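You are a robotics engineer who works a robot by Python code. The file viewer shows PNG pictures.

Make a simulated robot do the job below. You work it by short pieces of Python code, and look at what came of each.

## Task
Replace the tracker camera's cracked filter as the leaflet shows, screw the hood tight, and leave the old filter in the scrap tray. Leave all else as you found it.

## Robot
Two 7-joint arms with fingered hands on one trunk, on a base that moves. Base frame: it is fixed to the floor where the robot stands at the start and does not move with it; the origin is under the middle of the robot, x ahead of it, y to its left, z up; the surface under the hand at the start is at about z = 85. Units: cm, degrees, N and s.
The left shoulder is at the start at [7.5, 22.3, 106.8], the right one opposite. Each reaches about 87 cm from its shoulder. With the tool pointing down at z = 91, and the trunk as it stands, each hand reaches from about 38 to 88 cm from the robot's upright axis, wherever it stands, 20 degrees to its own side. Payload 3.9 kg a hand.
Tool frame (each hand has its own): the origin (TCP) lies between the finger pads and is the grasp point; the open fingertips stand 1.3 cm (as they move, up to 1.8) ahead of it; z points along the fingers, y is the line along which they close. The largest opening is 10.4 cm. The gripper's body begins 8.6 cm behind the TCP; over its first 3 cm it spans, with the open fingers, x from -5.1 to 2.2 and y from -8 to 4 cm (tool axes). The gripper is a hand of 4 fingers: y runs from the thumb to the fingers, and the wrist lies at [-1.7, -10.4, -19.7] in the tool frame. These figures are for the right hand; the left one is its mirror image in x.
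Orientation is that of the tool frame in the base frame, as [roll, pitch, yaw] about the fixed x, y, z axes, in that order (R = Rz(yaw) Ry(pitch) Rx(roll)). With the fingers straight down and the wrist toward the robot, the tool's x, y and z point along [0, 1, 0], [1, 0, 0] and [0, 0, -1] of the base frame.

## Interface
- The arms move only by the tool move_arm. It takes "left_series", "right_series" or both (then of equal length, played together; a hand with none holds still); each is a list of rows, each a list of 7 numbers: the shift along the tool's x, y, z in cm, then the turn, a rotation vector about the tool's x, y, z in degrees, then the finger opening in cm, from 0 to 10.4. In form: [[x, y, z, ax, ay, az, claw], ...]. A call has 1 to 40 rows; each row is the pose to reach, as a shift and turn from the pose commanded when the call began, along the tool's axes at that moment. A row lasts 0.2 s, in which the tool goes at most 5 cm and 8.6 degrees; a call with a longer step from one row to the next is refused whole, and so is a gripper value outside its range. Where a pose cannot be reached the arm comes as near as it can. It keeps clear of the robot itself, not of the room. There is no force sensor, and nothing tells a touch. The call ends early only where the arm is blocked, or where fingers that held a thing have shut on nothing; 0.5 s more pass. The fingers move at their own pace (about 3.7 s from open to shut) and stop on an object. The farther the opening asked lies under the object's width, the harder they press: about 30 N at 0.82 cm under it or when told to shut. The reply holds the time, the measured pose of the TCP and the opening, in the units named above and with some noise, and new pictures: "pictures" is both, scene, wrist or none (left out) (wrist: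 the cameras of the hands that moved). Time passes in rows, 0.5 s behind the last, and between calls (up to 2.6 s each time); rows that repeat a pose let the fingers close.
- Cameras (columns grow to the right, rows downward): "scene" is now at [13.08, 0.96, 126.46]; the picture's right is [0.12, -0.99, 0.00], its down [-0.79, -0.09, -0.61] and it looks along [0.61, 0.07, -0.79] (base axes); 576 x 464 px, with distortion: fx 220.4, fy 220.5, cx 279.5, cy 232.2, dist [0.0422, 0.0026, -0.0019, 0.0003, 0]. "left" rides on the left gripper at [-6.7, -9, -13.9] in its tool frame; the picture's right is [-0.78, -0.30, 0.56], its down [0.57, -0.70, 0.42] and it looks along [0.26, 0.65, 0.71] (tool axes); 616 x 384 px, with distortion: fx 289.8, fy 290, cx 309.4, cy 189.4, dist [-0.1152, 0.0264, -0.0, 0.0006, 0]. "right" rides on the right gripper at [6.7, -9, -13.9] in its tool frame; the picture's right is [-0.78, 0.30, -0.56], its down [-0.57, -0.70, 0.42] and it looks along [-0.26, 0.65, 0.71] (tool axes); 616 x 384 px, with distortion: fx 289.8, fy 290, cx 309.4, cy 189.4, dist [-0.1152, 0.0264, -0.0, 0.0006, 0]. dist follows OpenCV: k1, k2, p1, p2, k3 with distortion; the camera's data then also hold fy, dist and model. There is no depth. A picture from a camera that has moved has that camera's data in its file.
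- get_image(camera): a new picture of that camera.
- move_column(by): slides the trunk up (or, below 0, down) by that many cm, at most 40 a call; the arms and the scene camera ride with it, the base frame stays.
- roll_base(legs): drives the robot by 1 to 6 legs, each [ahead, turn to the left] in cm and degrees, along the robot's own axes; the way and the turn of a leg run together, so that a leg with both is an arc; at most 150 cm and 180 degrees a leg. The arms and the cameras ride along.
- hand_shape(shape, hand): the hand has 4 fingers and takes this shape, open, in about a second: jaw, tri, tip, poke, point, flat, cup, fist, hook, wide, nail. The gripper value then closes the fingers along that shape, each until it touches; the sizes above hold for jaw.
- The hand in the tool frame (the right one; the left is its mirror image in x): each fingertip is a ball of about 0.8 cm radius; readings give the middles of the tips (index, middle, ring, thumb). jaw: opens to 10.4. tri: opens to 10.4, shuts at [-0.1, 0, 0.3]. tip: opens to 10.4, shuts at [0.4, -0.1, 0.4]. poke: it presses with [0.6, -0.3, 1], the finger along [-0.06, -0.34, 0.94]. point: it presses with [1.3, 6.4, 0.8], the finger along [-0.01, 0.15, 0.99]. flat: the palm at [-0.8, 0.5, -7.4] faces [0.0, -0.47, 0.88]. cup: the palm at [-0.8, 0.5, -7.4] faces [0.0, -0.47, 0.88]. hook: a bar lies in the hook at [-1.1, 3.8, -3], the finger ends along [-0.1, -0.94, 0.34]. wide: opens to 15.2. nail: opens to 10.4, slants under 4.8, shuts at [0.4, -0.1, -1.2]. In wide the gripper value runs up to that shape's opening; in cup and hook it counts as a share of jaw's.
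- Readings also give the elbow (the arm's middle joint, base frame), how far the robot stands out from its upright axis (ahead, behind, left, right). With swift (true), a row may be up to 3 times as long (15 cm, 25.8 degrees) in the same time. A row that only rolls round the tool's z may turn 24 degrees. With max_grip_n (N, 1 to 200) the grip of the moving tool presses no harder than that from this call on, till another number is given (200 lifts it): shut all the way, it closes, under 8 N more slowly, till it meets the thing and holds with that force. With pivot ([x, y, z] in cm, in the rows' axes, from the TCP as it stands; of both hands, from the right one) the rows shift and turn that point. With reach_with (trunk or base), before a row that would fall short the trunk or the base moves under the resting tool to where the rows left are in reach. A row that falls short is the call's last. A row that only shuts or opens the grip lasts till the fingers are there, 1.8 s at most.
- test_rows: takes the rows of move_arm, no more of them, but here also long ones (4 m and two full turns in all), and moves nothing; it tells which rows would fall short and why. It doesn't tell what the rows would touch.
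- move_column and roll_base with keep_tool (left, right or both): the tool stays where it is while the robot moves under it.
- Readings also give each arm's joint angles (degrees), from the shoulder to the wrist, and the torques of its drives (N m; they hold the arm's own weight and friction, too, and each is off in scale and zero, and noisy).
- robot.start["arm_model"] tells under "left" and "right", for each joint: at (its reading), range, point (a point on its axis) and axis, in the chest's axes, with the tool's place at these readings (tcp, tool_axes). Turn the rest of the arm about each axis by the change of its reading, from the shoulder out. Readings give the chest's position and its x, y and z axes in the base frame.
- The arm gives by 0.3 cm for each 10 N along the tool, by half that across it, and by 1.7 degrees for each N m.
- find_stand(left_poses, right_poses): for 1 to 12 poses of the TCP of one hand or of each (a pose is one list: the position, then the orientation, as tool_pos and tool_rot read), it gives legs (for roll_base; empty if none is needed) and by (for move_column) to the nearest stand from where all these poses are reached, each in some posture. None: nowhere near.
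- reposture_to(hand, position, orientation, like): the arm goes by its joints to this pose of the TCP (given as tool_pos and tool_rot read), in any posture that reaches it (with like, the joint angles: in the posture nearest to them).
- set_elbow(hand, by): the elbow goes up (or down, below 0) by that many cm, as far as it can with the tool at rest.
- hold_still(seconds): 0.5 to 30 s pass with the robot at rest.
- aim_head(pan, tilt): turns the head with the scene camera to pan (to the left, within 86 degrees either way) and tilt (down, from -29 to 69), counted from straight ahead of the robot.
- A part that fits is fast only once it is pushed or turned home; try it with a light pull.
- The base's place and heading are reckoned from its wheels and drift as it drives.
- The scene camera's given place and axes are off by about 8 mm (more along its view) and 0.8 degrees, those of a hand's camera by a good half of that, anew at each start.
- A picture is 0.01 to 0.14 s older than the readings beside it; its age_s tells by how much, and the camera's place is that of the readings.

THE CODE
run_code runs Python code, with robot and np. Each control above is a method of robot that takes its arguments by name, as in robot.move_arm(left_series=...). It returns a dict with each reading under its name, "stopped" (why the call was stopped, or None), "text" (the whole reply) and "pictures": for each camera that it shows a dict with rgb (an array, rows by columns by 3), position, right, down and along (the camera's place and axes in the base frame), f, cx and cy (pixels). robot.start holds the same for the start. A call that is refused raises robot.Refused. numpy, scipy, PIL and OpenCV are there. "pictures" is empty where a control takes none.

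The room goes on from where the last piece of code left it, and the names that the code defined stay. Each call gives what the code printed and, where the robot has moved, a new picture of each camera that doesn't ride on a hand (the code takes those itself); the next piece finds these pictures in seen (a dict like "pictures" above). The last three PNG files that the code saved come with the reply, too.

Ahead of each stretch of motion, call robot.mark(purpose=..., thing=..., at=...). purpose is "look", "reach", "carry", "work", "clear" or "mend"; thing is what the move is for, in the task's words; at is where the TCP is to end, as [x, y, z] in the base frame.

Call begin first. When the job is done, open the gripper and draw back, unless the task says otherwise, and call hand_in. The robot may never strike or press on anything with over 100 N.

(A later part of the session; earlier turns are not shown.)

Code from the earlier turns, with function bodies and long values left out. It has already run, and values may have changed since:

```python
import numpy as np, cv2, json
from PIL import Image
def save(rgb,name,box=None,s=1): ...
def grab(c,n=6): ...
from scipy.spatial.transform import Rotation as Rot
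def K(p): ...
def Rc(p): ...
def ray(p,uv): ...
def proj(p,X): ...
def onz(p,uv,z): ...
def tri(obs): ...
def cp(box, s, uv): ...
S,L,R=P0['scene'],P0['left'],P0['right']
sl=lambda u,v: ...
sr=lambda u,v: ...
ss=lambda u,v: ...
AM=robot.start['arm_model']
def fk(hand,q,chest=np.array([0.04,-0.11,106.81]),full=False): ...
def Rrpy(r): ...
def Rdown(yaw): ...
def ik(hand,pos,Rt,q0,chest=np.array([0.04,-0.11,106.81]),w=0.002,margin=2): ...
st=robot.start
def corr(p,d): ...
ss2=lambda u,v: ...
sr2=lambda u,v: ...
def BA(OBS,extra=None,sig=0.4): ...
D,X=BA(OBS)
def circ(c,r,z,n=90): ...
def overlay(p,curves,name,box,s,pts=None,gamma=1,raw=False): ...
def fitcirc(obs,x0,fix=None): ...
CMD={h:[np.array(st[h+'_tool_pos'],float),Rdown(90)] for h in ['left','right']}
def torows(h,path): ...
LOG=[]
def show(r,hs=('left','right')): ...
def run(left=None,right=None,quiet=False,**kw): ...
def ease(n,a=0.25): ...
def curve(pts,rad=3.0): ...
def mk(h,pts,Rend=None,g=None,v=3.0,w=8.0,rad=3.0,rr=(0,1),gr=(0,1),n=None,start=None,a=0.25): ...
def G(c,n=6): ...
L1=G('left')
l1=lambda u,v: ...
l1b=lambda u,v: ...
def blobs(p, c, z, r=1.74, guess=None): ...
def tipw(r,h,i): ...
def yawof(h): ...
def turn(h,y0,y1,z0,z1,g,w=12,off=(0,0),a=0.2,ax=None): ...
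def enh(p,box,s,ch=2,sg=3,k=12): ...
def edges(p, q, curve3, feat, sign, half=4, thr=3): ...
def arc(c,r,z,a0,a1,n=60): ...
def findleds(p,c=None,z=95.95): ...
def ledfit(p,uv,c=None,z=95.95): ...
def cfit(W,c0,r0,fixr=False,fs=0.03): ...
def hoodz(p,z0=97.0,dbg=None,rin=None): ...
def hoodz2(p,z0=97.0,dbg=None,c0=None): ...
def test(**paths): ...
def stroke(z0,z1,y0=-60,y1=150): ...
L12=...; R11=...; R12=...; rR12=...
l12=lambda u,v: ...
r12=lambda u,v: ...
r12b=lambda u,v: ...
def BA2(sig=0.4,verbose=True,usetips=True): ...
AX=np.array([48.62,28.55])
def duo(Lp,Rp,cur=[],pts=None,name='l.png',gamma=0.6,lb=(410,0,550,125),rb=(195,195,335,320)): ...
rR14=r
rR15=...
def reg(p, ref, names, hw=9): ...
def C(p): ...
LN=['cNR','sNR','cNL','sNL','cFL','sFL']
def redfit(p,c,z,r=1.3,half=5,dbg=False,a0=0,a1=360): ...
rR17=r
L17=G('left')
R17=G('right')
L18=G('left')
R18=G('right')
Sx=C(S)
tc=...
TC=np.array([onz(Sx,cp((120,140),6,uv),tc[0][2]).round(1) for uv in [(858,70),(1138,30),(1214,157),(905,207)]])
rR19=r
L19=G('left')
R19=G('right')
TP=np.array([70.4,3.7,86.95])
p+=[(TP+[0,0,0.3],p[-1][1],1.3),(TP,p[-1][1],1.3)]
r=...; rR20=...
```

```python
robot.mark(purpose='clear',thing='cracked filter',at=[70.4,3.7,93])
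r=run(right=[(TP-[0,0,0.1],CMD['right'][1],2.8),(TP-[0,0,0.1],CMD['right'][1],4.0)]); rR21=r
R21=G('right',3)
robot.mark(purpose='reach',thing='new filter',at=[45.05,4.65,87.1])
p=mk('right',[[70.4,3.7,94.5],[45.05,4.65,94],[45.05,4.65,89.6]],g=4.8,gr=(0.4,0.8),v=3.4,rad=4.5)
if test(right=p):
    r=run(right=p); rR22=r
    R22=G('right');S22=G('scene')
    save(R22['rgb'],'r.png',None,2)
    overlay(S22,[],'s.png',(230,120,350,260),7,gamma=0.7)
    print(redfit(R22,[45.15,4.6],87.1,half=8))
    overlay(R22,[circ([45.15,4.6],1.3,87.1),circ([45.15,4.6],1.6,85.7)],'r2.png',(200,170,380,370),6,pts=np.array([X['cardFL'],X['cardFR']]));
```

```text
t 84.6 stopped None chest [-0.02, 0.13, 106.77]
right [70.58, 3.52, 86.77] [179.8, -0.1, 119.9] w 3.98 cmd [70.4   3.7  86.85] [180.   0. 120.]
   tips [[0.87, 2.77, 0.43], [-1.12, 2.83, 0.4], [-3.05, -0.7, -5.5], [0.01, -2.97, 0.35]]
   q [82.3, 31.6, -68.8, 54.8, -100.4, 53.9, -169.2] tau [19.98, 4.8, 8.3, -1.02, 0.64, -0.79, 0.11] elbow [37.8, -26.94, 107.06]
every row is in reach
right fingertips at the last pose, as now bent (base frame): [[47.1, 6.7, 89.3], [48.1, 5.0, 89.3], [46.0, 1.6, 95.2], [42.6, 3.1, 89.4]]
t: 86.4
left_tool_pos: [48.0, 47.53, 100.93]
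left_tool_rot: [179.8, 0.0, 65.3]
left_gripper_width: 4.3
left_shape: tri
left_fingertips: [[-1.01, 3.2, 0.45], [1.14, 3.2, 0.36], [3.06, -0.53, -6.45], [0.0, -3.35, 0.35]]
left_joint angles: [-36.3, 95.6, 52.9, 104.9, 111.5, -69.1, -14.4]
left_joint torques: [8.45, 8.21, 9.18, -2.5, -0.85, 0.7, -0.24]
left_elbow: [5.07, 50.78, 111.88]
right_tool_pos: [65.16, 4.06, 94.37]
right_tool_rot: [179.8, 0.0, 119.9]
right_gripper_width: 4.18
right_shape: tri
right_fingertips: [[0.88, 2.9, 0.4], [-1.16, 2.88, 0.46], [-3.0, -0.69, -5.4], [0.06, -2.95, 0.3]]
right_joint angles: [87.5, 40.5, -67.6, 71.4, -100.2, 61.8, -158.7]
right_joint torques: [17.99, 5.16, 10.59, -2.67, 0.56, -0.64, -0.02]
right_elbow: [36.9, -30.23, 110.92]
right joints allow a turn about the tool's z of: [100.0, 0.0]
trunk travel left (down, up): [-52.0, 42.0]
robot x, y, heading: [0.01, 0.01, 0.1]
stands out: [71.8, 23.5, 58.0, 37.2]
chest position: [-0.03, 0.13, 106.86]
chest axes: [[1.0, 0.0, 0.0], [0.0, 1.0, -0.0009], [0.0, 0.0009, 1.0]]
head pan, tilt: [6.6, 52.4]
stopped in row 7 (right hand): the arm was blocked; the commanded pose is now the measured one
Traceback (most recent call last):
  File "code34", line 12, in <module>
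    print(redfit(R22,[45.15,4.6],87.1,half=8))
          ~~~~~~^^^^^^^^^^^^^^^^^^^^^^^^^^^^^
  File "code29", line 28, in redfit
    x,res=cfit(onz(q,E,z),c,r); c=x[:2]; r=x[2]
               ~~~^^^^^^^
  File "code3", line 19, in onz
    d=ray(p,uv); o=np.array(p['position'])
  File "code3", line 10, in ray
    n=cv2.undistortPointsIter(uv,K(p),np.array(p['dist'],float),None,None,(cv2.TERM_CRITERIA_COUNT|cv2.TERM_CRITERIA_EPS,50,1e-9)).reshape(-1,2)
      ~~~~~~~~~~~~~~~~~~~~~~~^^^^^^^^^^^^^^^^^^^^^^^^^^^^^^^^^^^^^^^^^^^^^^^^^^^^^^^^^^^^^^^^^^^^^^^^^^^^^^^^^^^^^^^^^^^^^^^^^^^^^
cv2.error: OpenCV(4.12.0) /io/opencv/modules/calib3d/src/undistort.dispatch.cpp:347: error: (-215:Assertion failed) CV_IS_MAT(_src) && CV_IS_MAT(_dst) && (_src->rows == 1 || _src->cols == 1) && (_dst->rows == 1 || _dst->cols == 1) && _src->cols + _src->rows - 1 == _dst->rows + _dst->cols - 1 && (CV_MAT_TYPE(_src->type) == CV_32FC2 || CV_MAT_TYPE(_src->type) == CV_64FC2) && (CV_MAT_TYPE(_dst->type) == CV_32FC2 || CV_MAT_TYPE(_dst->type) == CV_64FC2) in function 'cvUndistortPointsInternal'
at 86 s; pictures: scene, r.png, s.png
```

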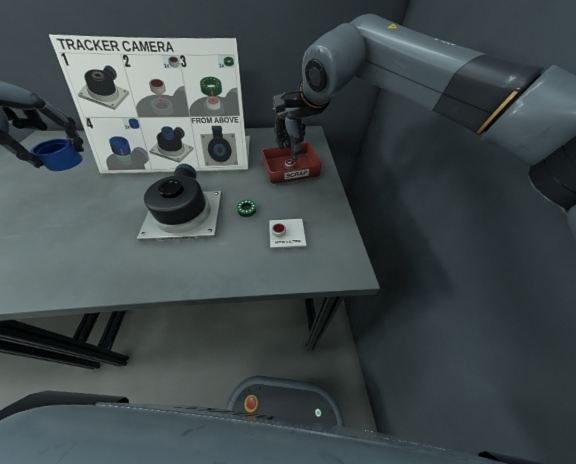

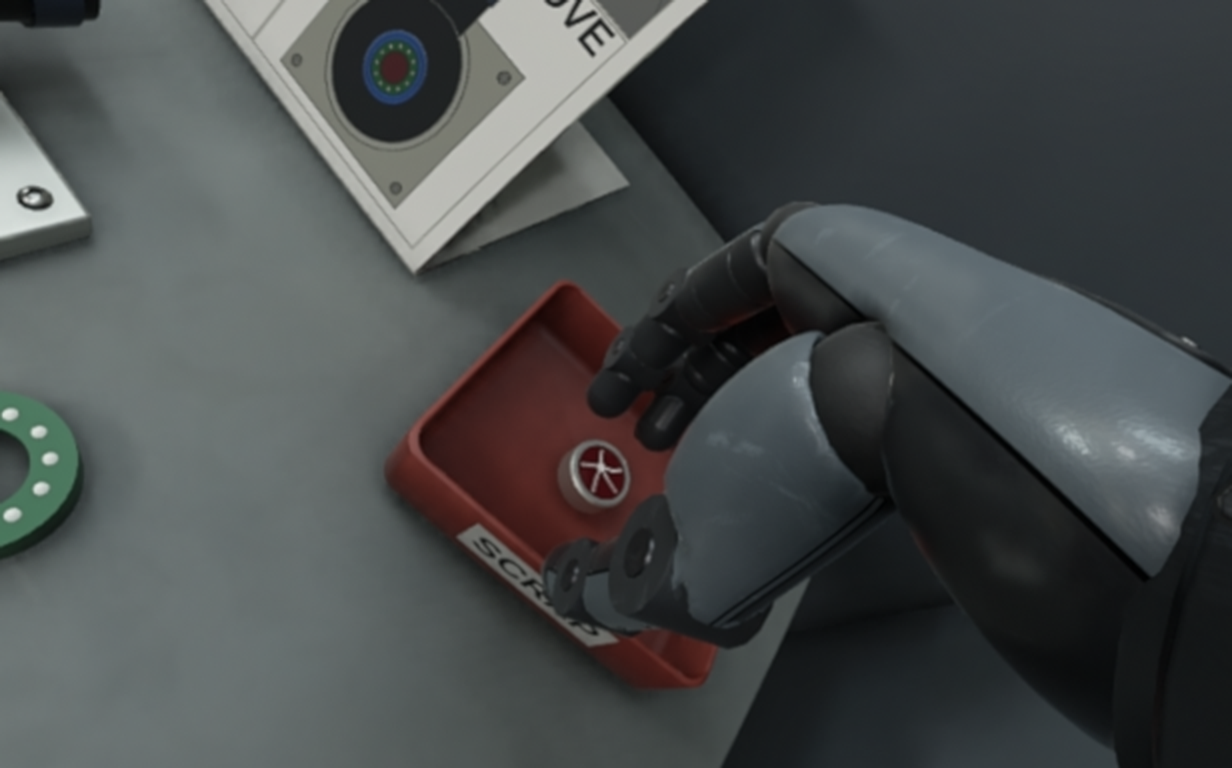

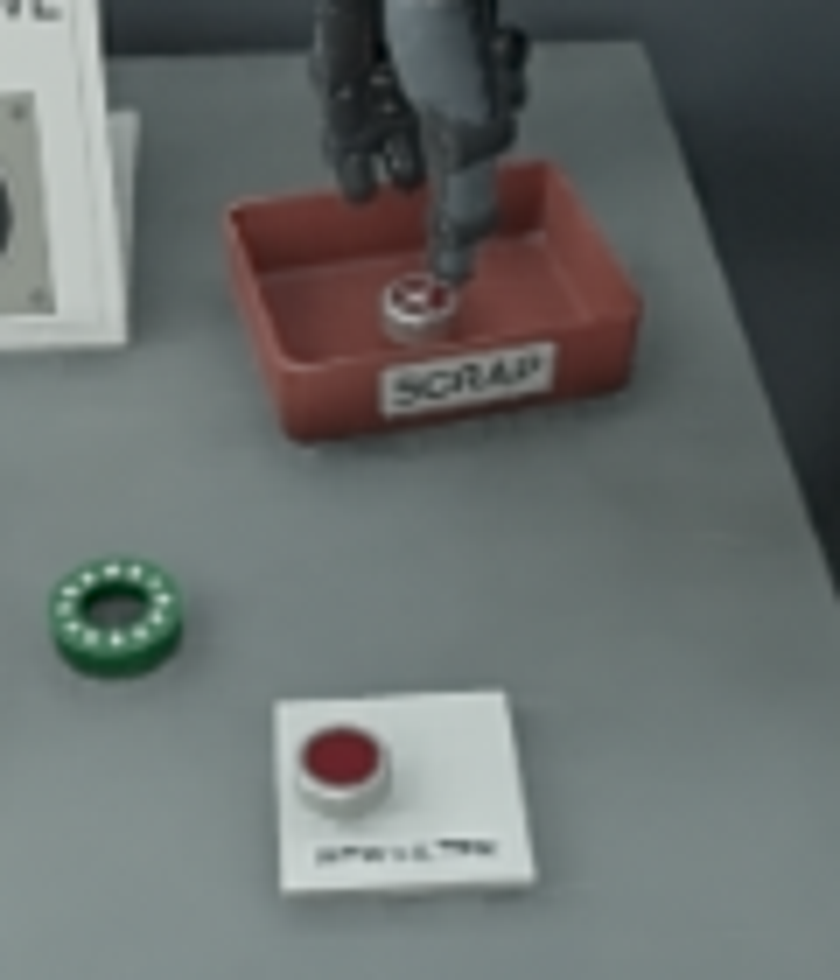

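```python
overlay(S22,[],'s.png',(300,0,576,464),3,gamma=0.5)
overlay(S,[],'s2.png',(320,280,400,440),7,gamma=0.5)
for uv in [(347,302),(360,360),(374,422)]: print(onz(C(S),uv,0).round(1))
print('table',[onz(C(S),uv,85.07).round(1) for uv in [(379,289),(321,126)]])
for r_ in LOG[-12:]: print(r_['t'],r_['right_elbow'],r_['stands out'],r_['robot x, y, heading'],r_['right_joint torques'])
```

```text
[ 65.1 -32.4   0. ]
[ 36.6 -36.    0. ]
[ 14.4 -38.7  -0. ]
table [array([ 33.6, -16.3,  85.1]), array([97. , -5.9, 85.1])]
61.3 [33.8, -25.18, 123.81] [58.1, 23.5, 57.9, 32.0] [0.01, 0.01, 0.1] [14.79, 5.79, 8.51, -5.32, -0.07, -0.33, 0.19]
64.0 [35.2, -12.01, 117.03] [55.9, 23.5, 57.9, 29.3] [0.01, 0.01, 0.1] [14.85, 7.62, 8.63, -3.72, 0.13, -0.43, 0.14]
66.5 [36.05, -12.35, 114.86] [55.2, 23.5, 57.9, 29.4] [0.01, 0.01, 0.1] [15.61, 7.23, 8.93, -3.67, 0.12, -0.46, 0.12]
68.1 [35.52, -11.92, 116.09] [55.1, 23.5, 57.9, 29.4] [0.01, 0.01, 0.1] [15.08, 7.33, 9.17, -3.14, 0.2, -0.45, 0.12]
71.3 [37.54, -26.58, 110.37] [58.6, 23.5, 57.9, 32.6] [0.01, 0.01, 0.1] [16.23, 4.24, 10.63, -1.89, 0.06, -0.36, 0.12]
72.7 [37.54, -26.58, 110.37] [59.2, 23.5, 57.9, 32.6] [0.01, 0.01, 0.1] [16.34, 4.6, 10.34, -2.56, 0.17, -0.44, 0.12]
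76.3 [35.73, -12.47, 115.29] [55.4, 23.5, 57.9, 29.4] [0.01, 0.01, 0.1] [15.6, 7.4, 9.28, -3.13, 0.09, -0.44, 0.19]
77.6 [35.73, -12.47, 115.29] [55.1, 23.5, 57.9, 29.4] [0.01, 0.01, 0.1] [14.8, 6.84, 8.89, -3.13, 0.44, -0.53, 0.09]
79.3 [35.82, -11.96, 116.4] [55.0, 23.5, 57.9, 29.3] [0.01, 0.01, 0.1] [15.06, 7.09, 8.72, -3.64, 0.23, -0.44, -0.02]
83.2 [37.9, -26.78, 107.6] [76.6, 23.5, 57.9, 33.8] [0.01, 0.01, 0.1] [19.79, 5.39, 8.85, -0.63, 0.56, -0.68, 0.21]
84.6 [37.8, -26.94, 107.06] [77.2, 23.5, 57.9, 33.8] [0.01, 0.01, 0.1] [19.98, 4.8, 8.3, -1.02, 0.64, -0.79, 0.11]
86.4 [36.9, -30.23, 110.92] [71.8, 23.5, 58.0, 37.2] [0.01, 0.01, 0.1] [17.99, 5.16, 10.59, -2.67, 0.56, -0.64, -0.02]
at 86 s; pictures: s.png, s2.png
```

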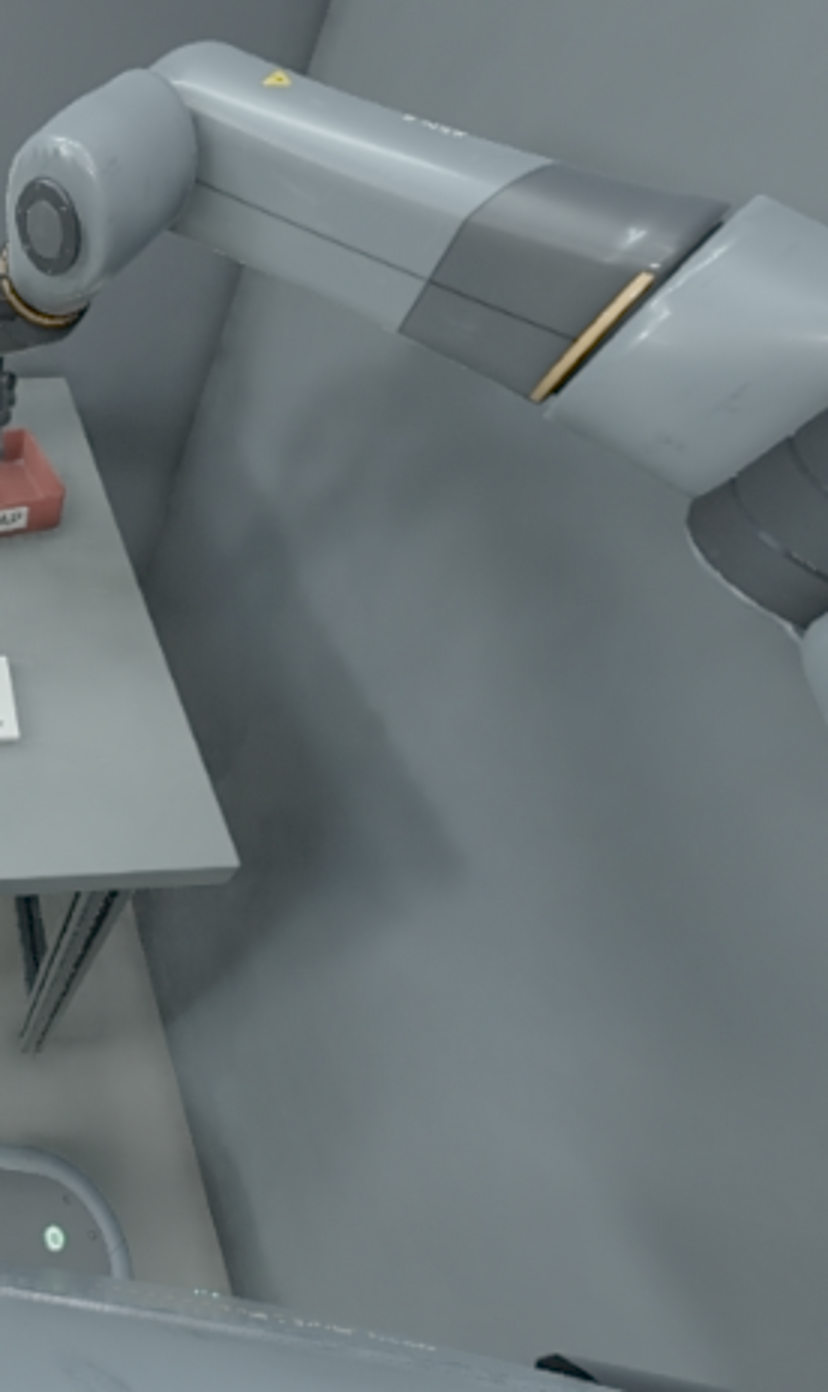

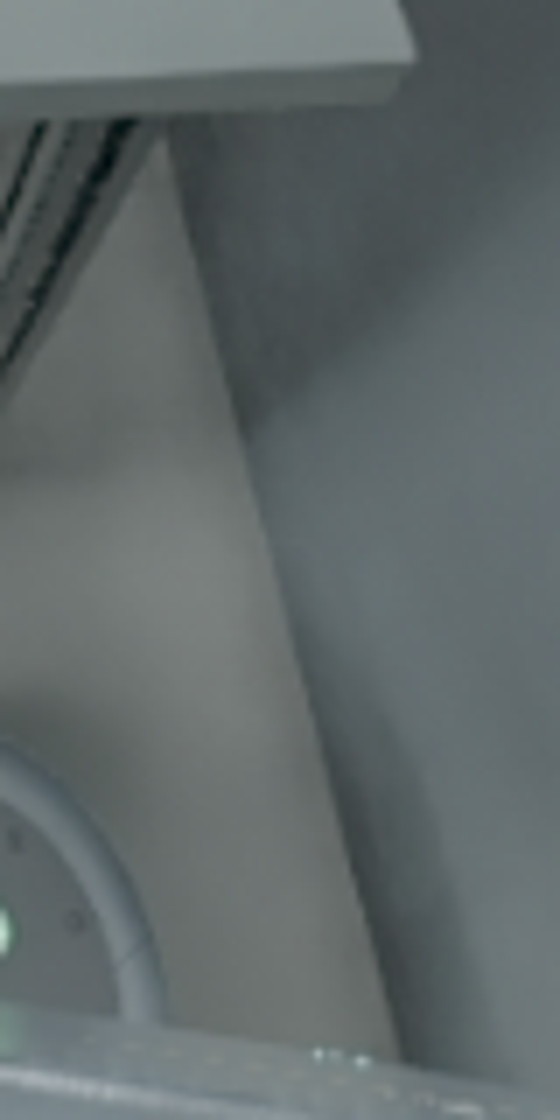

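```python
for uv in [(165,130),(265,520),(402,1060)]: print(onz(C(S),cp((320,280),7,uv),0).round(1))
CH=np.array([0.0,0.13,106.86])
def jac(h,q):
    p,Rm=fk(h,q,CH); J=np.zeros((6,7))
    for i in range(7):
        dq=np.array(q,float);dq[i]+=0.01;p2,R2=fk(h,dq,CH)
        J[:3,i]=(p2-p)/0.01;J[3:,i]=np.degrees(Rot.from_matrix(R2@Rm.T).as_rotvec())/0.01
    return J,p,Rm
def sim(h,q,path):
    q=np.array(q,float);out=[]
    for pos,Rt,g in path:
        for it in range(3):
            J,p,Rm=jac(h,q); e=np.r_[pos-p,np.degrees(Rot.from_matrix(Rt@Rm.T).as_rotvec())]
            q=q+np.linalg.pinv(J)@e*(0.5 if it==0 else 1)
        out.append((q.copy(),fk(h,q,CH,True)[2][3]))
    return out
def pose(r,h): return (np.array(r[h+'_tool_pos']),Rrpy(r[h+'_tool_rot']),0)
for a,b in [(st,rR12),(rR14,rR15),(rR15,rR17),(rR19,rR20),(rR21,rR22)]:
    o=sim('right',a['right_joint angles'],mk('right',[pose(b,'right')[0]],pose(b,'right')[1],start=pose(a,'right')))
    print(o[-1][0].round(0),o[-1][1].round(1),'| real',b['right_joint angles'],b['right_elbow'])
def family(h,q,pos,Rt,step=4,n=14):
    res=[]
    for sg in (1,-1):
        qq=np.array(q,float);prev=None
        for k in range(n*2):
            J,p,Rm=jac(h,qq); nv=np.linalg.svd(J)[2][-1]
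            if prev is None: nv=nv*np.sign(nv[0])*sg
            elif nv@prev<0: nv=-nv
            prev=nv; qq=sim(h,qq+nv*step,[(pos,Rt,0)])[0][0]
            rg=np.array(AM[h]['range'])
            if (qq<rg[:,0]).any() or (qq>rg[:,1]).any(): break
            if k%3==2: res.append((sg*k,qq.round(0),fk(h,qq,CH,True)[2][3].round(1)))
    return sorted(res,key=lambda a:a[0])
q0=rR22['right_joint angles']
print('here');[print(x) for x in family('right',q0,*pose(rR22,'right')[:2])]
NF=np.array([45.05,4.65,87.1])
for yaw in (120,90,60,40):
    o=sim('right',q0,mk('right',[NF],yaw,start=pose(rR22,'right')))
    print('yaw',yaw,o[-1][0].round(0),o[-1][1].round(1),[round(e[1][1]) for e in o]); [print('  ',x) for x in family('right',o[-1][0],NF,Rdown(yaw),n=11)]
```

```text
[ 67.2 -30.4   0. ]
[ 39.1 -35.1   0. ]
[ 11.8 -39.4   0. ]
[ 108.    9.  -68.   63. -106.   73. -130.] [ 35.5 -12.  116.5] | real [108.4, 9.1, -68.8, 62.9, -104.9, 72.4, -129.9] [35.2, -12.01, 117.03]
[  90.   33.  -78.   91. -114.   62. -126.] [ 37.6 -26.3 111.2] | real [88.6, 33.0, -75.5, 91.0, -115.3, 62.9, -127.0] [37.54, -26.58, 110.37]
[ 103.    8.  -69.   66. -111.   71. -128.] [ 36.1 -12.3 114.2] | real [105.1, 8.6, -71.6, 65.1, -107.6, 69.7, -127.3] [35.73, -12.47, 115.29]
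[  83.   32.  -70.   55.  -99.   53. -169.] [ 37.6 -26.9 107.5] | real [82.4, 31.6, -68.7, 54.8, -100.4, 54.0, -169.1] [37.9, -26.78, 107.6]
[  87.   40.  -67.   71. -100.   62. -159.] [ 36.7 -30.2 111.2] | real [87.5, 40.5, -67.6, 71.4, -100.2, 61.8, -158.7] [36.9, -30.23, 110.92]
here
(-17, array([  64.,   20.,  -23.,   74., -138.,   85., -172.]), array([ 36. , -25.1,  98.3]))
(-14, array([  67.,   25.,  -30.,   73., -132.,   82., -168.]), array([ 36.5, -26.6, 100.2]))
(-11, array([  70.,   29.,  -37.,   72., -125.,   78., -166.]), array([ 36.7, -27.8, 102.3]))
(-8, array([  74.,   33.,  -44.,   72., -119.,   74., -163.]), array([ 36.9, -28.8, 104.5]))
(-5, array([  78.,   36.,  -52.,   72., -112.,   70., -161.]), array([ 36.9, -29.5, 106.7]))
(-2, array([  83.,   38.,  -60.,   71., -106.,   66., -160.]), array([ 36.9, -30. , 109. ]))
(2, array([  92.,   42.,  -76.,   71.,  -94.,   57., -158.]), array([ 36.4, -30.1, 113.4]))
(5, array([  97.,   43.,  -84.,   71.,  -88.,   53., -158.]), array([ 36.1, -29.8, 115.6]))
(8, array([ 102.,   43.,  -92.,   71.,  -82.,   49., -158.]), array([ 35.7, -29.3, 117.6]))
(11, array([ 107.,   43.,  -99.,   72.,  -75.,   45., -159.]), array([ 35.3, -28.6, 119.4]))
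(14, array([ 111.,   42., -107.,   72.,  -68.,   41., -161.]), array([ 34.8, -27.8, 121.2]))
(17, array([ 116.,   41., -114.,   73.,  -61.,   38., -163.]), array([ 34.2, -26.8, 122.7]))
(20, array([ 120.,   39., -121.,   73.,  -53.,   34., -166.]), array([ 33.7, -25.8, 124.1]))
(23, array([ 123.,   38., -127.,   74.,  -45.,   31., -170.]), array([ 33.1, -24.7, 125.3]))
yaw 120 [  83.   52.  -72.  117. -117.   66. -121.] [ 34.2 -36.  110.9] [-30, -31, -33, -34, -34, -35, -36, -36, -36, -36]
   (-20, array([  41.,   25.,  -31.,  119., -145.,   97., -150.]), array([ 29.1, -30.4,  88.8]))
   (-17, array([  46.,   31.,  -36.,  119., -140.,   93., -145.]), array([ 30.5, -32.3,  91.6]))
   (-14, array([  51.,   36.,  -40.,  118., -135.,   89., -140.]), array([ 31.7, -33.8,  94.6]))
   (-11, array([  57.,   41.,  -46.,  118., -131.,   85., -136.]), array([ 32.7, -35. ,  97.9]))
   (-8, array([  63.,   45.,  -52.,  118., -127.,   80., -131.]), array([ 33.4, -35.7, 101.2]))
   (-5, array([  69.,   48.,  -58.,  118., -123.,   76., -128.]), array([ 33.9, -36.1, 104.5]))
   (-2, array([  76.,   51.,  -65.,  117., -120.,   71., -124.]), array([ 34.2, -36.2, 107.8]))
   (2, array([  91.,   53.,  -79.,  117., -114.,   62., -118.]), array([ 34.1, -35.4, 114. ]))
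   (5, array([  98.,   54.,  -87.,  117., -112.,   57., -116.]), array([ 33.7, -34.6, 117. ]))
   (8, array([ 105.,   53.,  -94.,  117., -109.,   52., -113.]), array([ 33.2, -33.5, 119.8]))
   (11, array([ 113.,   52., -101.,  116., -107.,   47., -111.]), array([ 32.6, -32.1, 122.6]))
   (14, array([ 120.,   50., -108.,  116., -104.,   42., -108.]), array([ 31.7, -30.4, 125.2]))
   (17, array([ 127.,   47., -115.,  116., -101.,   36., -106.]), array([ 30.6, -28.4, 127.6]))
   (20, array([ 133.,   44., -121.,  115.,  -98.,   30., -104.]), array([ 29.3, -26.1, 129.9]))
yaw 90 [  90.   43.  -75.  115. -121.   87.  -88.] [ 36.4 -30.8 112.5] [-30, -31, -32, -33, -33, -33, -32, -32, -31, -31]
   (-20, array([  48.,   21.,  -38.,  119., -158.,  113., -121.]), array([ 31.5, -27.4,  90.6]))
   (-17, array([  53.,   26.,  -42.,  118., -152.,  111., -115.]), array([ 33. , -28.8,  93.3]))
   (-14, array([  58.,   30.,  -47.,  117., -146.,  108., -109.]), array([ 34.2, -29.8,  96.2]))
   (-11, array([  64.,   33.,  -52.,  116., -140.,  104., -104.]), array([ 35.2, -30.6,  99.3]))
   (-8, array([  70.,   37.,  -57.,  116., -135.,  100.,  -99.]), array([ 35.9, -31.1, 102.6]))
   (-5, array([  76.,   39.,  -63.,  115., -130.,   96.,  -95.]), array([ 36.3, -31.3, 105.9]))
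   (-2, array([  83.,   41.,  -69.,  115., -125.,   91.,  -91.]), array([ 36.5, -31.2, 109.2]))
   (2, array([  97.,   43.,  -82.,  114., -117.,   82.,  -85.]), array([ 36. , -30.1, 115.6]))
   (5, array([ 104.,   43.,  -89.,  114., -113.,   77.,  -82.]), array([ 35.4, -29.1, 118.7]))
   (8, array([ 111.,   43.,  -95.,  114., -109.,   71.,  -80.]), array([ 34.5, -27.9, 121.6]))
   (11, array([ 118.,   41., -102.,  113., -105.,   66.,  -78.]), array([ 33.4, -26.4, 124.4]))
   (14, array([ 125.,   39., -108.,  113., -101.,   60.,  -76.]), array([ 32. , -24.6, 126.9]))
   (17, array([ 132.,   36., -114.,  113.,  -97.,   54.,  -75.]), array([ 30.4, -22.5, 129.2]))
   (20, array([ 138.,   33., -120.,  112.,  -93.,   48.,  -74.]), array([ 28.6, -20.3, 131.2]))
yaw 60 [  93.   32.  -77.  104. -116.  104.  -62.] [ 37.7 -25.3 112.3] [-30, -31, -31, -31, -30, -29, -28, -27, -26, -25]
   (-5, array([  81.,   29.,  -65.,  105., -128.,  114.,  -69.]), array([ 37.7, -25.8, 106.1]))
   (-2, array([  87.,   31.,  -71.,  105., -122.,  109.,  -65.]), array([ 37.8, -25.7, 109.2]))
   (2, array([  99.,   33.,  -83.,  104., -111.,   99.,  -60.]), array([ 37.2, -24.7, 115.4]))
   (5, array([ 106.,   33.,  -89.,  104., -105.,   93.,  -58.]), array([ 36.5, -23.8, 118.4]))
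   (8, array([ 113.,   32.,  -95.,  103., -100.,   87.,  -57.]), array([ 35.5, -22.6, 121.2]))
   (11, array([ 119.,   31., -102.,  103.,  -95.,   82.,  -56.]), array([ 34.2, -21.2, 123.8]))
   (14, array([ 125.,   29., -108.,  103.,  -90.,   76.,  -56.]), array([ 32.7, -19.6, 126.2]))
   (17, array([ 132.,   27., -113.,  103.,  -84.,   70.,  -56.]), array([ 30.9, -17.8, 128.3]))
   (20, array([ 138.,   24., -119.,  103.,  -79.,   64.,  -57.]), array([ 29. , -15.9, 130.1]))
yaw 40 [  93.   26.  -76.   95. -112.  113.  -47.] [ 38.  -22.4 111.3] [-30, -31, -31, -31, -30, -30, -29, -28, -26, -25, -24, -23, -23, -22]
   (2, array([  99.,   27.,  -82.,   95., -105.,  108.,  -46.]), array([ 37.6, -21.8, 114.2]))
   (5, array([105.,  27., -89.,  95., -99., 102., -44.]), array([ 37. , -21.1, 117.1]))
   (8, array([111.,  27., -95.,  94., -94.,  97., -44.]), array([ 36.1, -20.1, 119.8]))
   (11, array([ 117.,   26., -101.,   94.,  -88.,   91.,  -44.]), array([ 34.9, -18.8, 122.4]))
   (14, array([ 123.,   24., -107.,   94.,  -82.,   85.,  -44.]), array([ 33.4, -17.4, 124.7]))
   (17, array([ 129.,   22., -113.,   94.,  -76.,   80.,  -45.]), array([ 31.8, -15.7, 126.7]))
   (20, array([ 135.,   19., -119.,   95.,  -70.,   74.,  -47.]), array([ 29.9, -14. , 128.4]))
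at 86 s; pictures: none, as the robot has not moved
```

```python
def elb(path,q=None):
    q=LOG[-1]['right_joint angles'] if q is None else q
    o=sim('right',q,path); gap=[e[1][1]+30.2-0.165*(e[1][0]-36.9) for e in o]
    print('wall gap',np.round(gap,1).tolist(),'q end',o[-1][0].round(0),'qmax',np.max([e[0] for e in o],0).round(0),'qmin',np.min([e[0] for e in o],0).round(0)); return o[-1][0],gap
p=mk('right',[[60.5,11.5,94.4],[45.05,4.65,93],[45.05,4.65,89.6]],60,4.8,rr=(0,0.7),gr=(0.2,0.8),v=3.0,rad=6)
q1,gap=elb(p);test(right=p)
p2=mk('right',[NF],start=p[-1]);q2,_=elb(p2,q1)
p3=mk('right',[[45.05,5.2,92],[46,12,99],[48.6,28.5,100],[48.6,28.5,97]],120,rr=(0.3,0.9),start=p2[-1],rad=5);q3,_=elb(p3,q2)
```

```text
wall gap [0.2, 0.8, 1.8, 3.5, 5.1, 6.0, 6.3, 6.5, 6.7, 6.6, 5.6, 4.9, 4.7, 4.8, 4.8] q end [  97.   33.  -77.  104. -112.  104.  -63.] qmax [ 101.   40.  -68.  104. -101.  105.  -63.] qmin [  88.   31.  -77.   72. -114.   62. -157.]
every row is in reach
right fingertips at the last pose, as now bent (base frame): [[48.0, 3.8, 89.2], [47.0, 2.1, 89.2], [42.9, 2.2, 94.9], [42.4, 6.0, 89.2]]
wall gap [4.9, 5.0] q end [  95.   32.  -79.  104. -114.  102.  -61.] qmax [  96.   33.  -78.  104. -113.  103.  -61.] qmin [  95.   32.  -79.  104. -114.  102.  -62.]
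wall gap [5.0, 5.0, 5.1, 5.7, 7.0, 8.6, 9.2, 10.0, 11.0, 12.1, 13.2, 14.5, 16.0, 17.5, 18.3, 18.3, 18.3] q end [ 104.    8.  -68.   64. -110.   73. -129.] qmax [ 107.   33.  -66.  104. -108.  107.  -62.] qmin [  96.    8.  -79.   64. -114.   73. -130.]
at 86 s; pictures: scene
```

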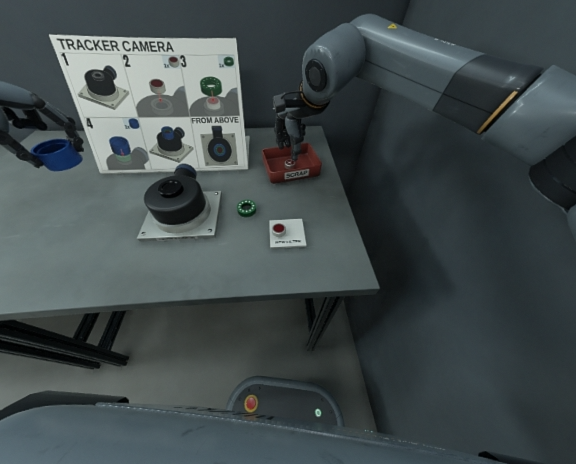

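```python
robot.mark(purpose='reach',thing='new filter',at=[45.05,4.65,87.1])
r=run(right=p); rR23=r; print(r['stands out'])
R23=G('right');S23=G('scene')
save(R23['rgb'],'r.png',None,2)
overlay(S23,[],'s.png',(230,120,350,260),7,gamma=0.7)
overlay(R23,[circ([45.15,4.6],1.3,87.1),circ([45.15,4.6],1.6,85.7)],'r2.png',(200,170,380,370),6,pts=np.array([X['cardFL'],X['cardFR']]));
```

```text
t 89.6 stopped None chest [-0.02, 0.09, 106.86]
right [45.04, 4.57, 89.59] [179.9, -0.2, 59.9] w 4.68 cmd [45.05  4.65 89.6 ] [180.   0.  60.]
   tips [[0.99, 3.13, 0.38], [-1.08, 3.14, 0.36], [-3.0, -0.69, -5.4], [-0.05, -3.21, 0.32]]
   q [103.4, 34.5, -83.0, 104.2, -106.8, 98.3, -60.7] tau [13.24, 5.91, 9.0, -4.06, -0.21, 0.25, 0.03] elbow [36.74, -24.92, 117.48]
[55.1, 23.5, 57.9, 30.8]
at 90 s; pictures: scene, r.png, s.png, r2.png
```

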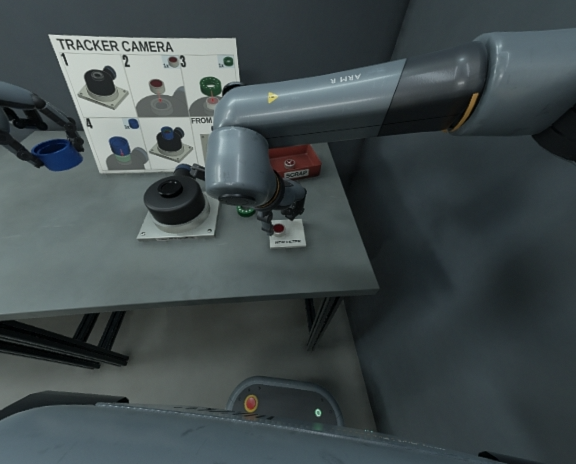

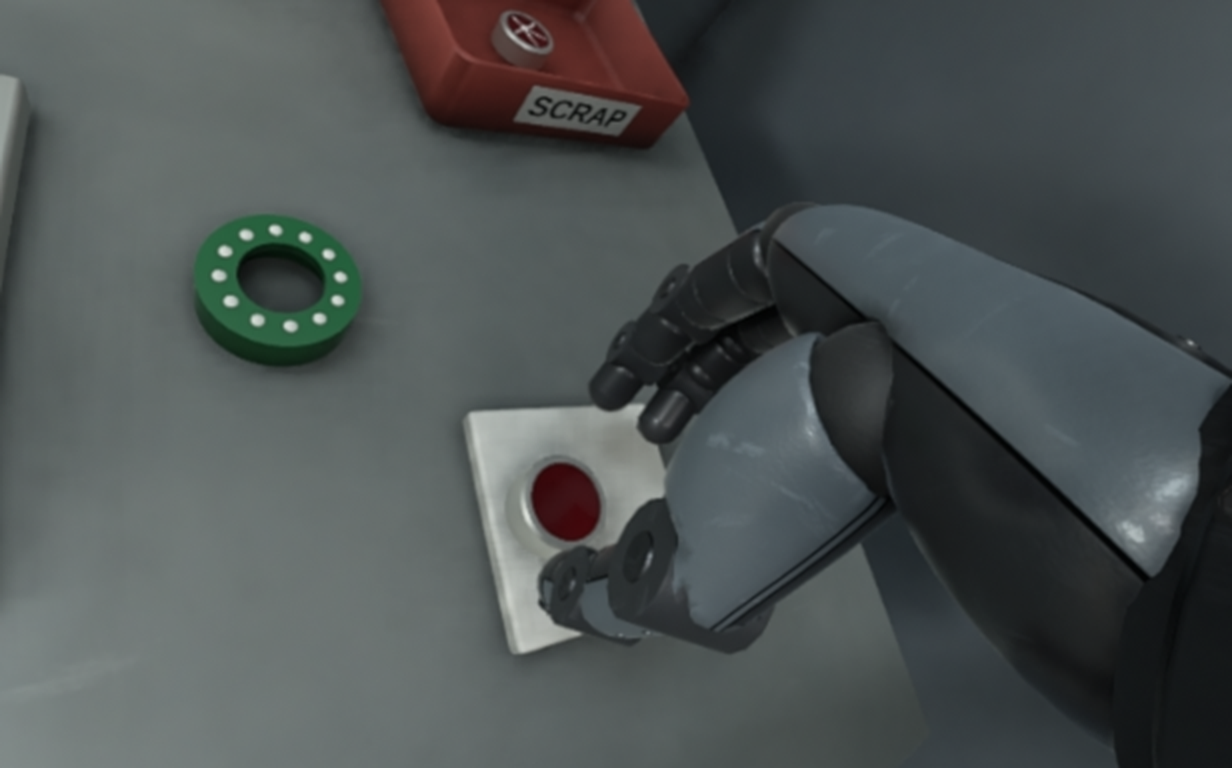

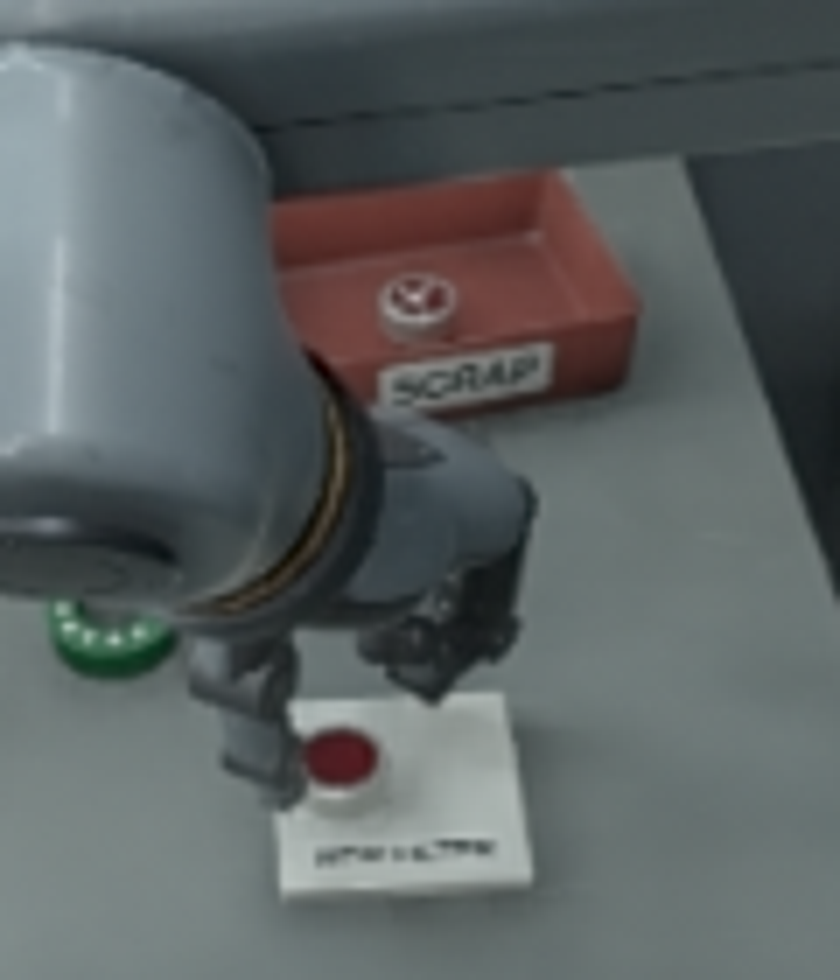

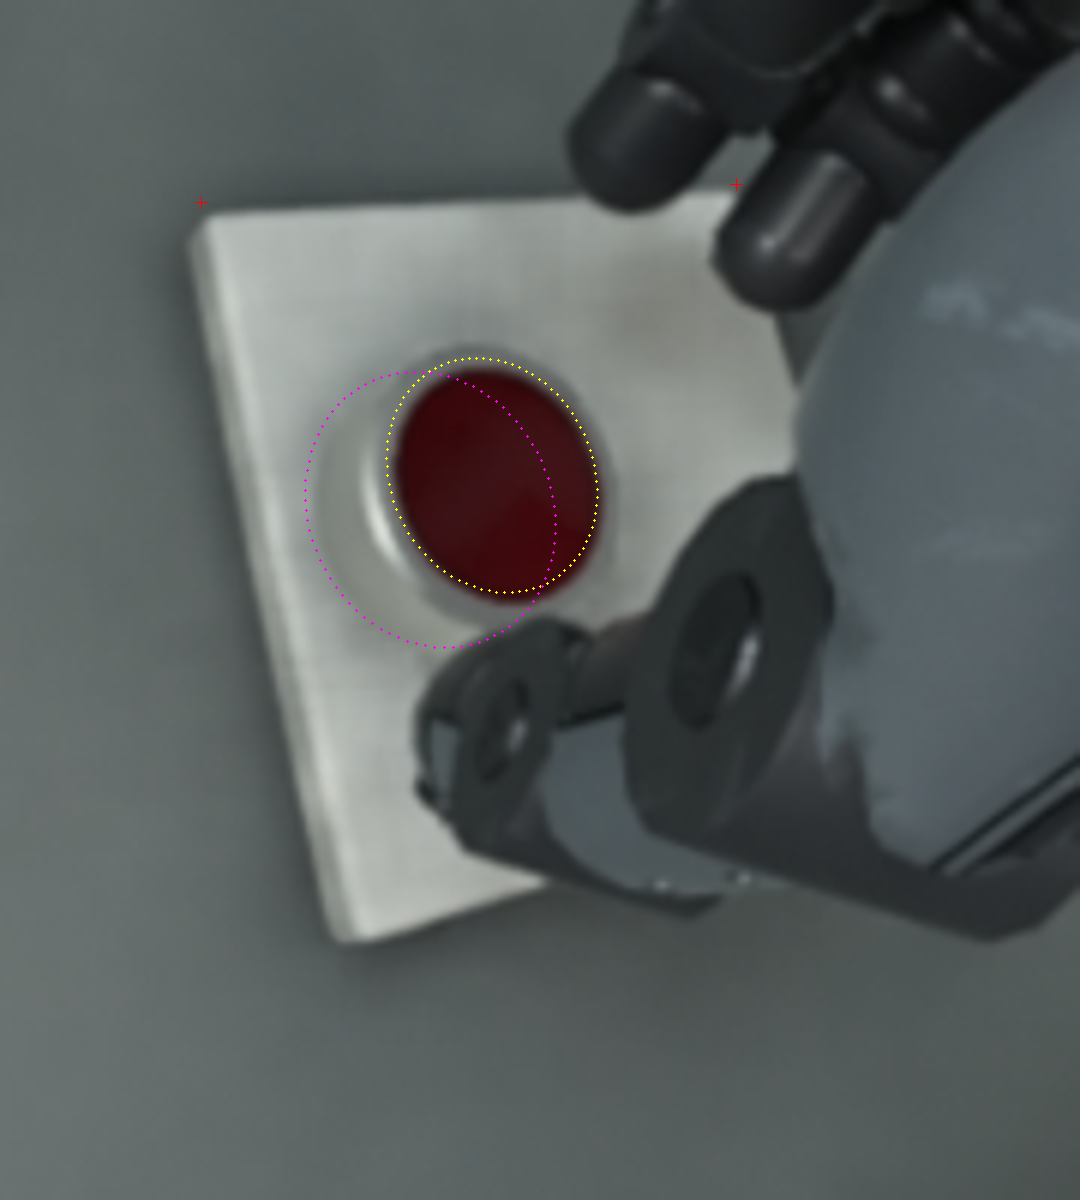

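```python
for z in (86.9,87.1,87.3): print(z,redfit(R23,[45.05,4.55],z,half=6)[0],redfit(R,[45.05,4.6],z,half=3)[0],redfit(R11,[45.05,4.6],z,half=3)[0],redfit(S23,[45.1,4.6],z,half=2.5)[0])
print('ring on table',ledfit(R23,findleds(R23,[52,13.5],86.55),[52,13.5],86.55)[0])
p=mk('right',[[45.03,4.62,87.03]],g=4.2,v=1.2)
p+=[(p[-1][0],p[-1][1],1.3)]
r=run(right=p); rR24=r
R24=G('right')
Image.fromarray(np.hstack([overlay(x,[],None,(215,185,345,320),6,gamma=0.7) for x in (R17,R24)])).save('r.png')
```

```text
86.9 [45.093  4.42   1.307] [45.112  4.483  1.277] [45.054  4.495  1.274] [45.41   4.655  1.285]
87.1 [45.035  4.54   1.29 ] [45.094  4.534  1.271] [45.037  4.547  1.267] [45.247  4.636  1.278]
87.3 [44.977  4.661  1.274] [45.076  4.586  1.264] [45.019  4.599  1.261] [45.083  4.616  1.271]
ring on table [51.80144761 13.50568133 13.91851642]
t 91.9 stopped None chest [-0.04, -0.07, 106.8]
right [45.13, 4.41, 87.12] [179.9, -0.4, 60.0] w 2.35 cmd [45.03  4.62 87.03] [180.   0.  60.]
   tips [[1.0, 1.98, 0.37], [-1.16, 1.84, 0.36], [-3.08, -0.66, -5.94], [-0.15, -2.11, 0.35]]
   q [101.6, 33.2, -85.0, 104.1, -109.1, 96.7, -59.0] tau [12.61, 3.96, 7.0, -3.08, 0.24, 0.28, 0.04] elbow [36.78, -25.05, 116.46]
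at 92 s; pictures: scene, r.png
```

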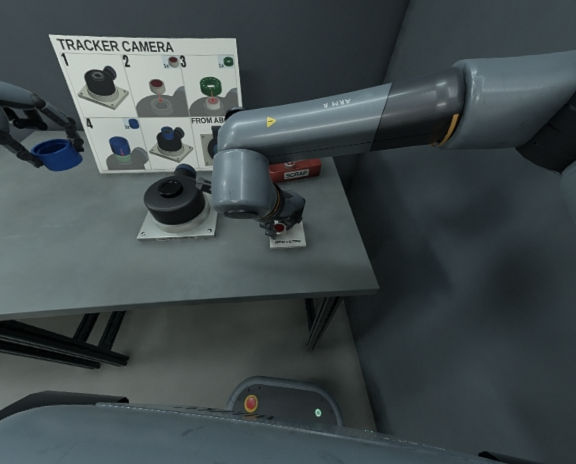

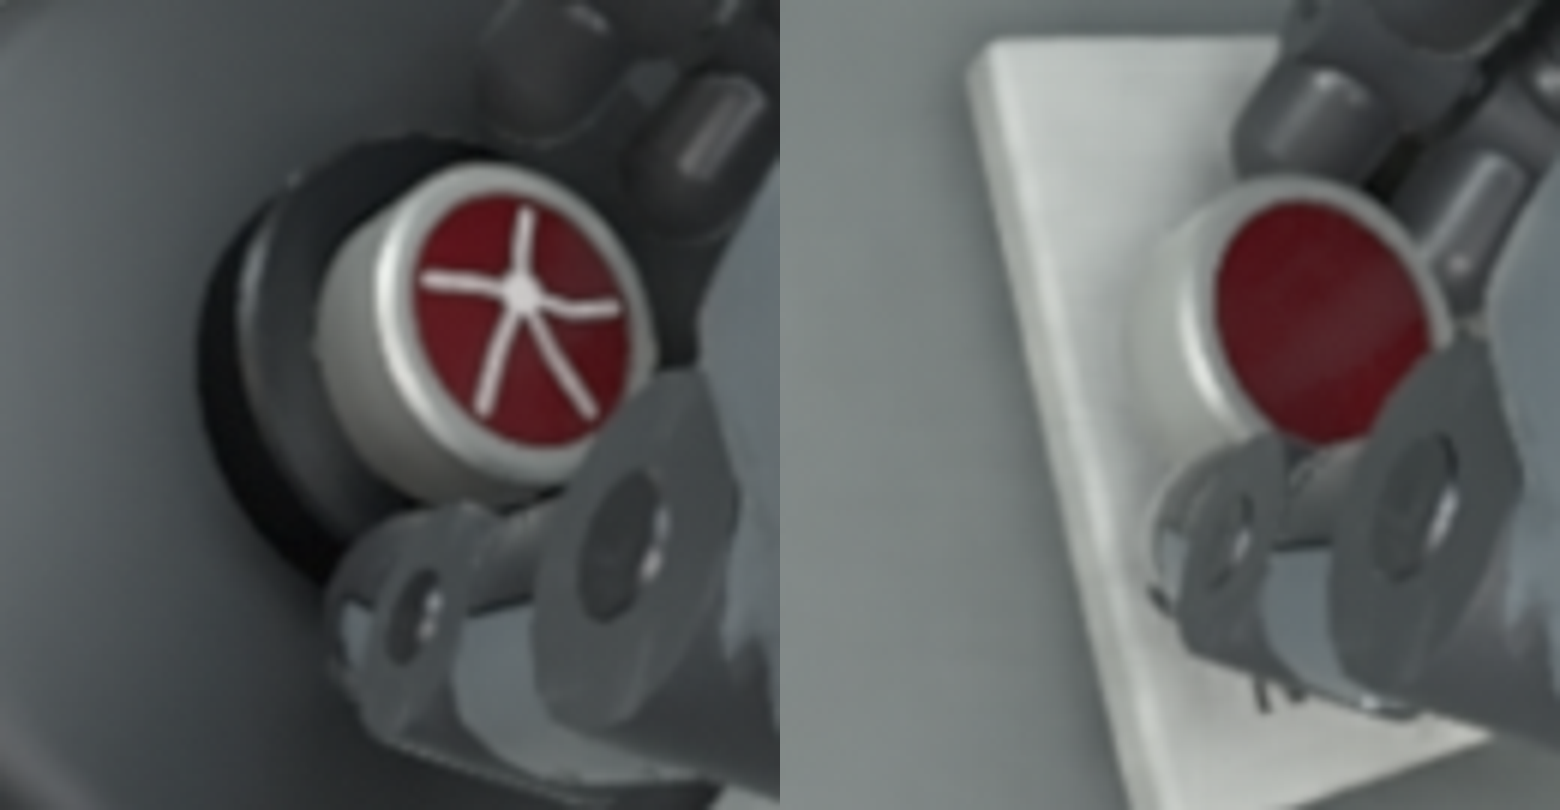

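```python
p=mk('right',[[45.05,4.8,91.5],[46,12,99],[48.6,28.55,100.5],[48.6,28.55,96.8]],120,rr=(0.25,0.88),rad=5,v=3.0)
p+=[(np.array([48.6,28.55,96.2]),p[-1][1],1.3)]
_,gap=elb(p)
if min(gap)>3 and test(right=p):
    robot.mark(purpose='carry',thing='new filter',at=[48.6,28.55,95.2])
    r=run(right=p); rR25=r
    L25=G('left');R25=G('right');S25=G('scene');print(reg(L25,L12,LN))
    duo(L25,R25,[circ(AX,1.68,94.22),circ(AX,2.42,93.05)],None)
```

```text
wall gap [5.7, 5.6, 5.7, 6.5, 8.0, 8.4, 9.2, 10.2, 11.4, 12.7, 14.1, 15.8, 17.6, 18.5, 18.4, 18.4, 18.4] q end [ 107.    9.  -73.   64. -105.   69. -128.] qmax [ 111.   34.  -70.  104. -103.  102.  -59.] qmin [ 102.    9.  -85.   63. -109.   69. -129.]
every row is in reach
right fingertips at the last pose, as now bent (base frame): [[49.8, 30.2, 95.8], [50.6, 28.4, 95.9], [49.4, 25.5, 102.1], [46.7, 27.2, 95.9]]
t 95.8 stopped None chest [0.0, -0.07, 106.8]
right [48.38, 28.42, 96.03] [179.8, 0.0, 120.1] w 2.3 cmd [48.6  28.55 96.2 ] [180.   0. 120.]
   tips [[0.81, 1.91, 0.37], [-1.16, 1.84, 0.36], [-3.08, -0.47, -6.43], [-0.04, -2.25, 0.31]]
   q [107.5, 9.4, -73.2, 65.3, -104.7, 68.8, -127.1] tau [15.73, 7.91, 9.43, -4.47, 0.11, -0.52, 0.11] elbow [35.77, -12.32, 116.02]
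(6, array([ 0.019, -0.01 ,  0.028,  0.004, -0.034, -0.033]))
at 96 s; pictures: scene, l.png
```

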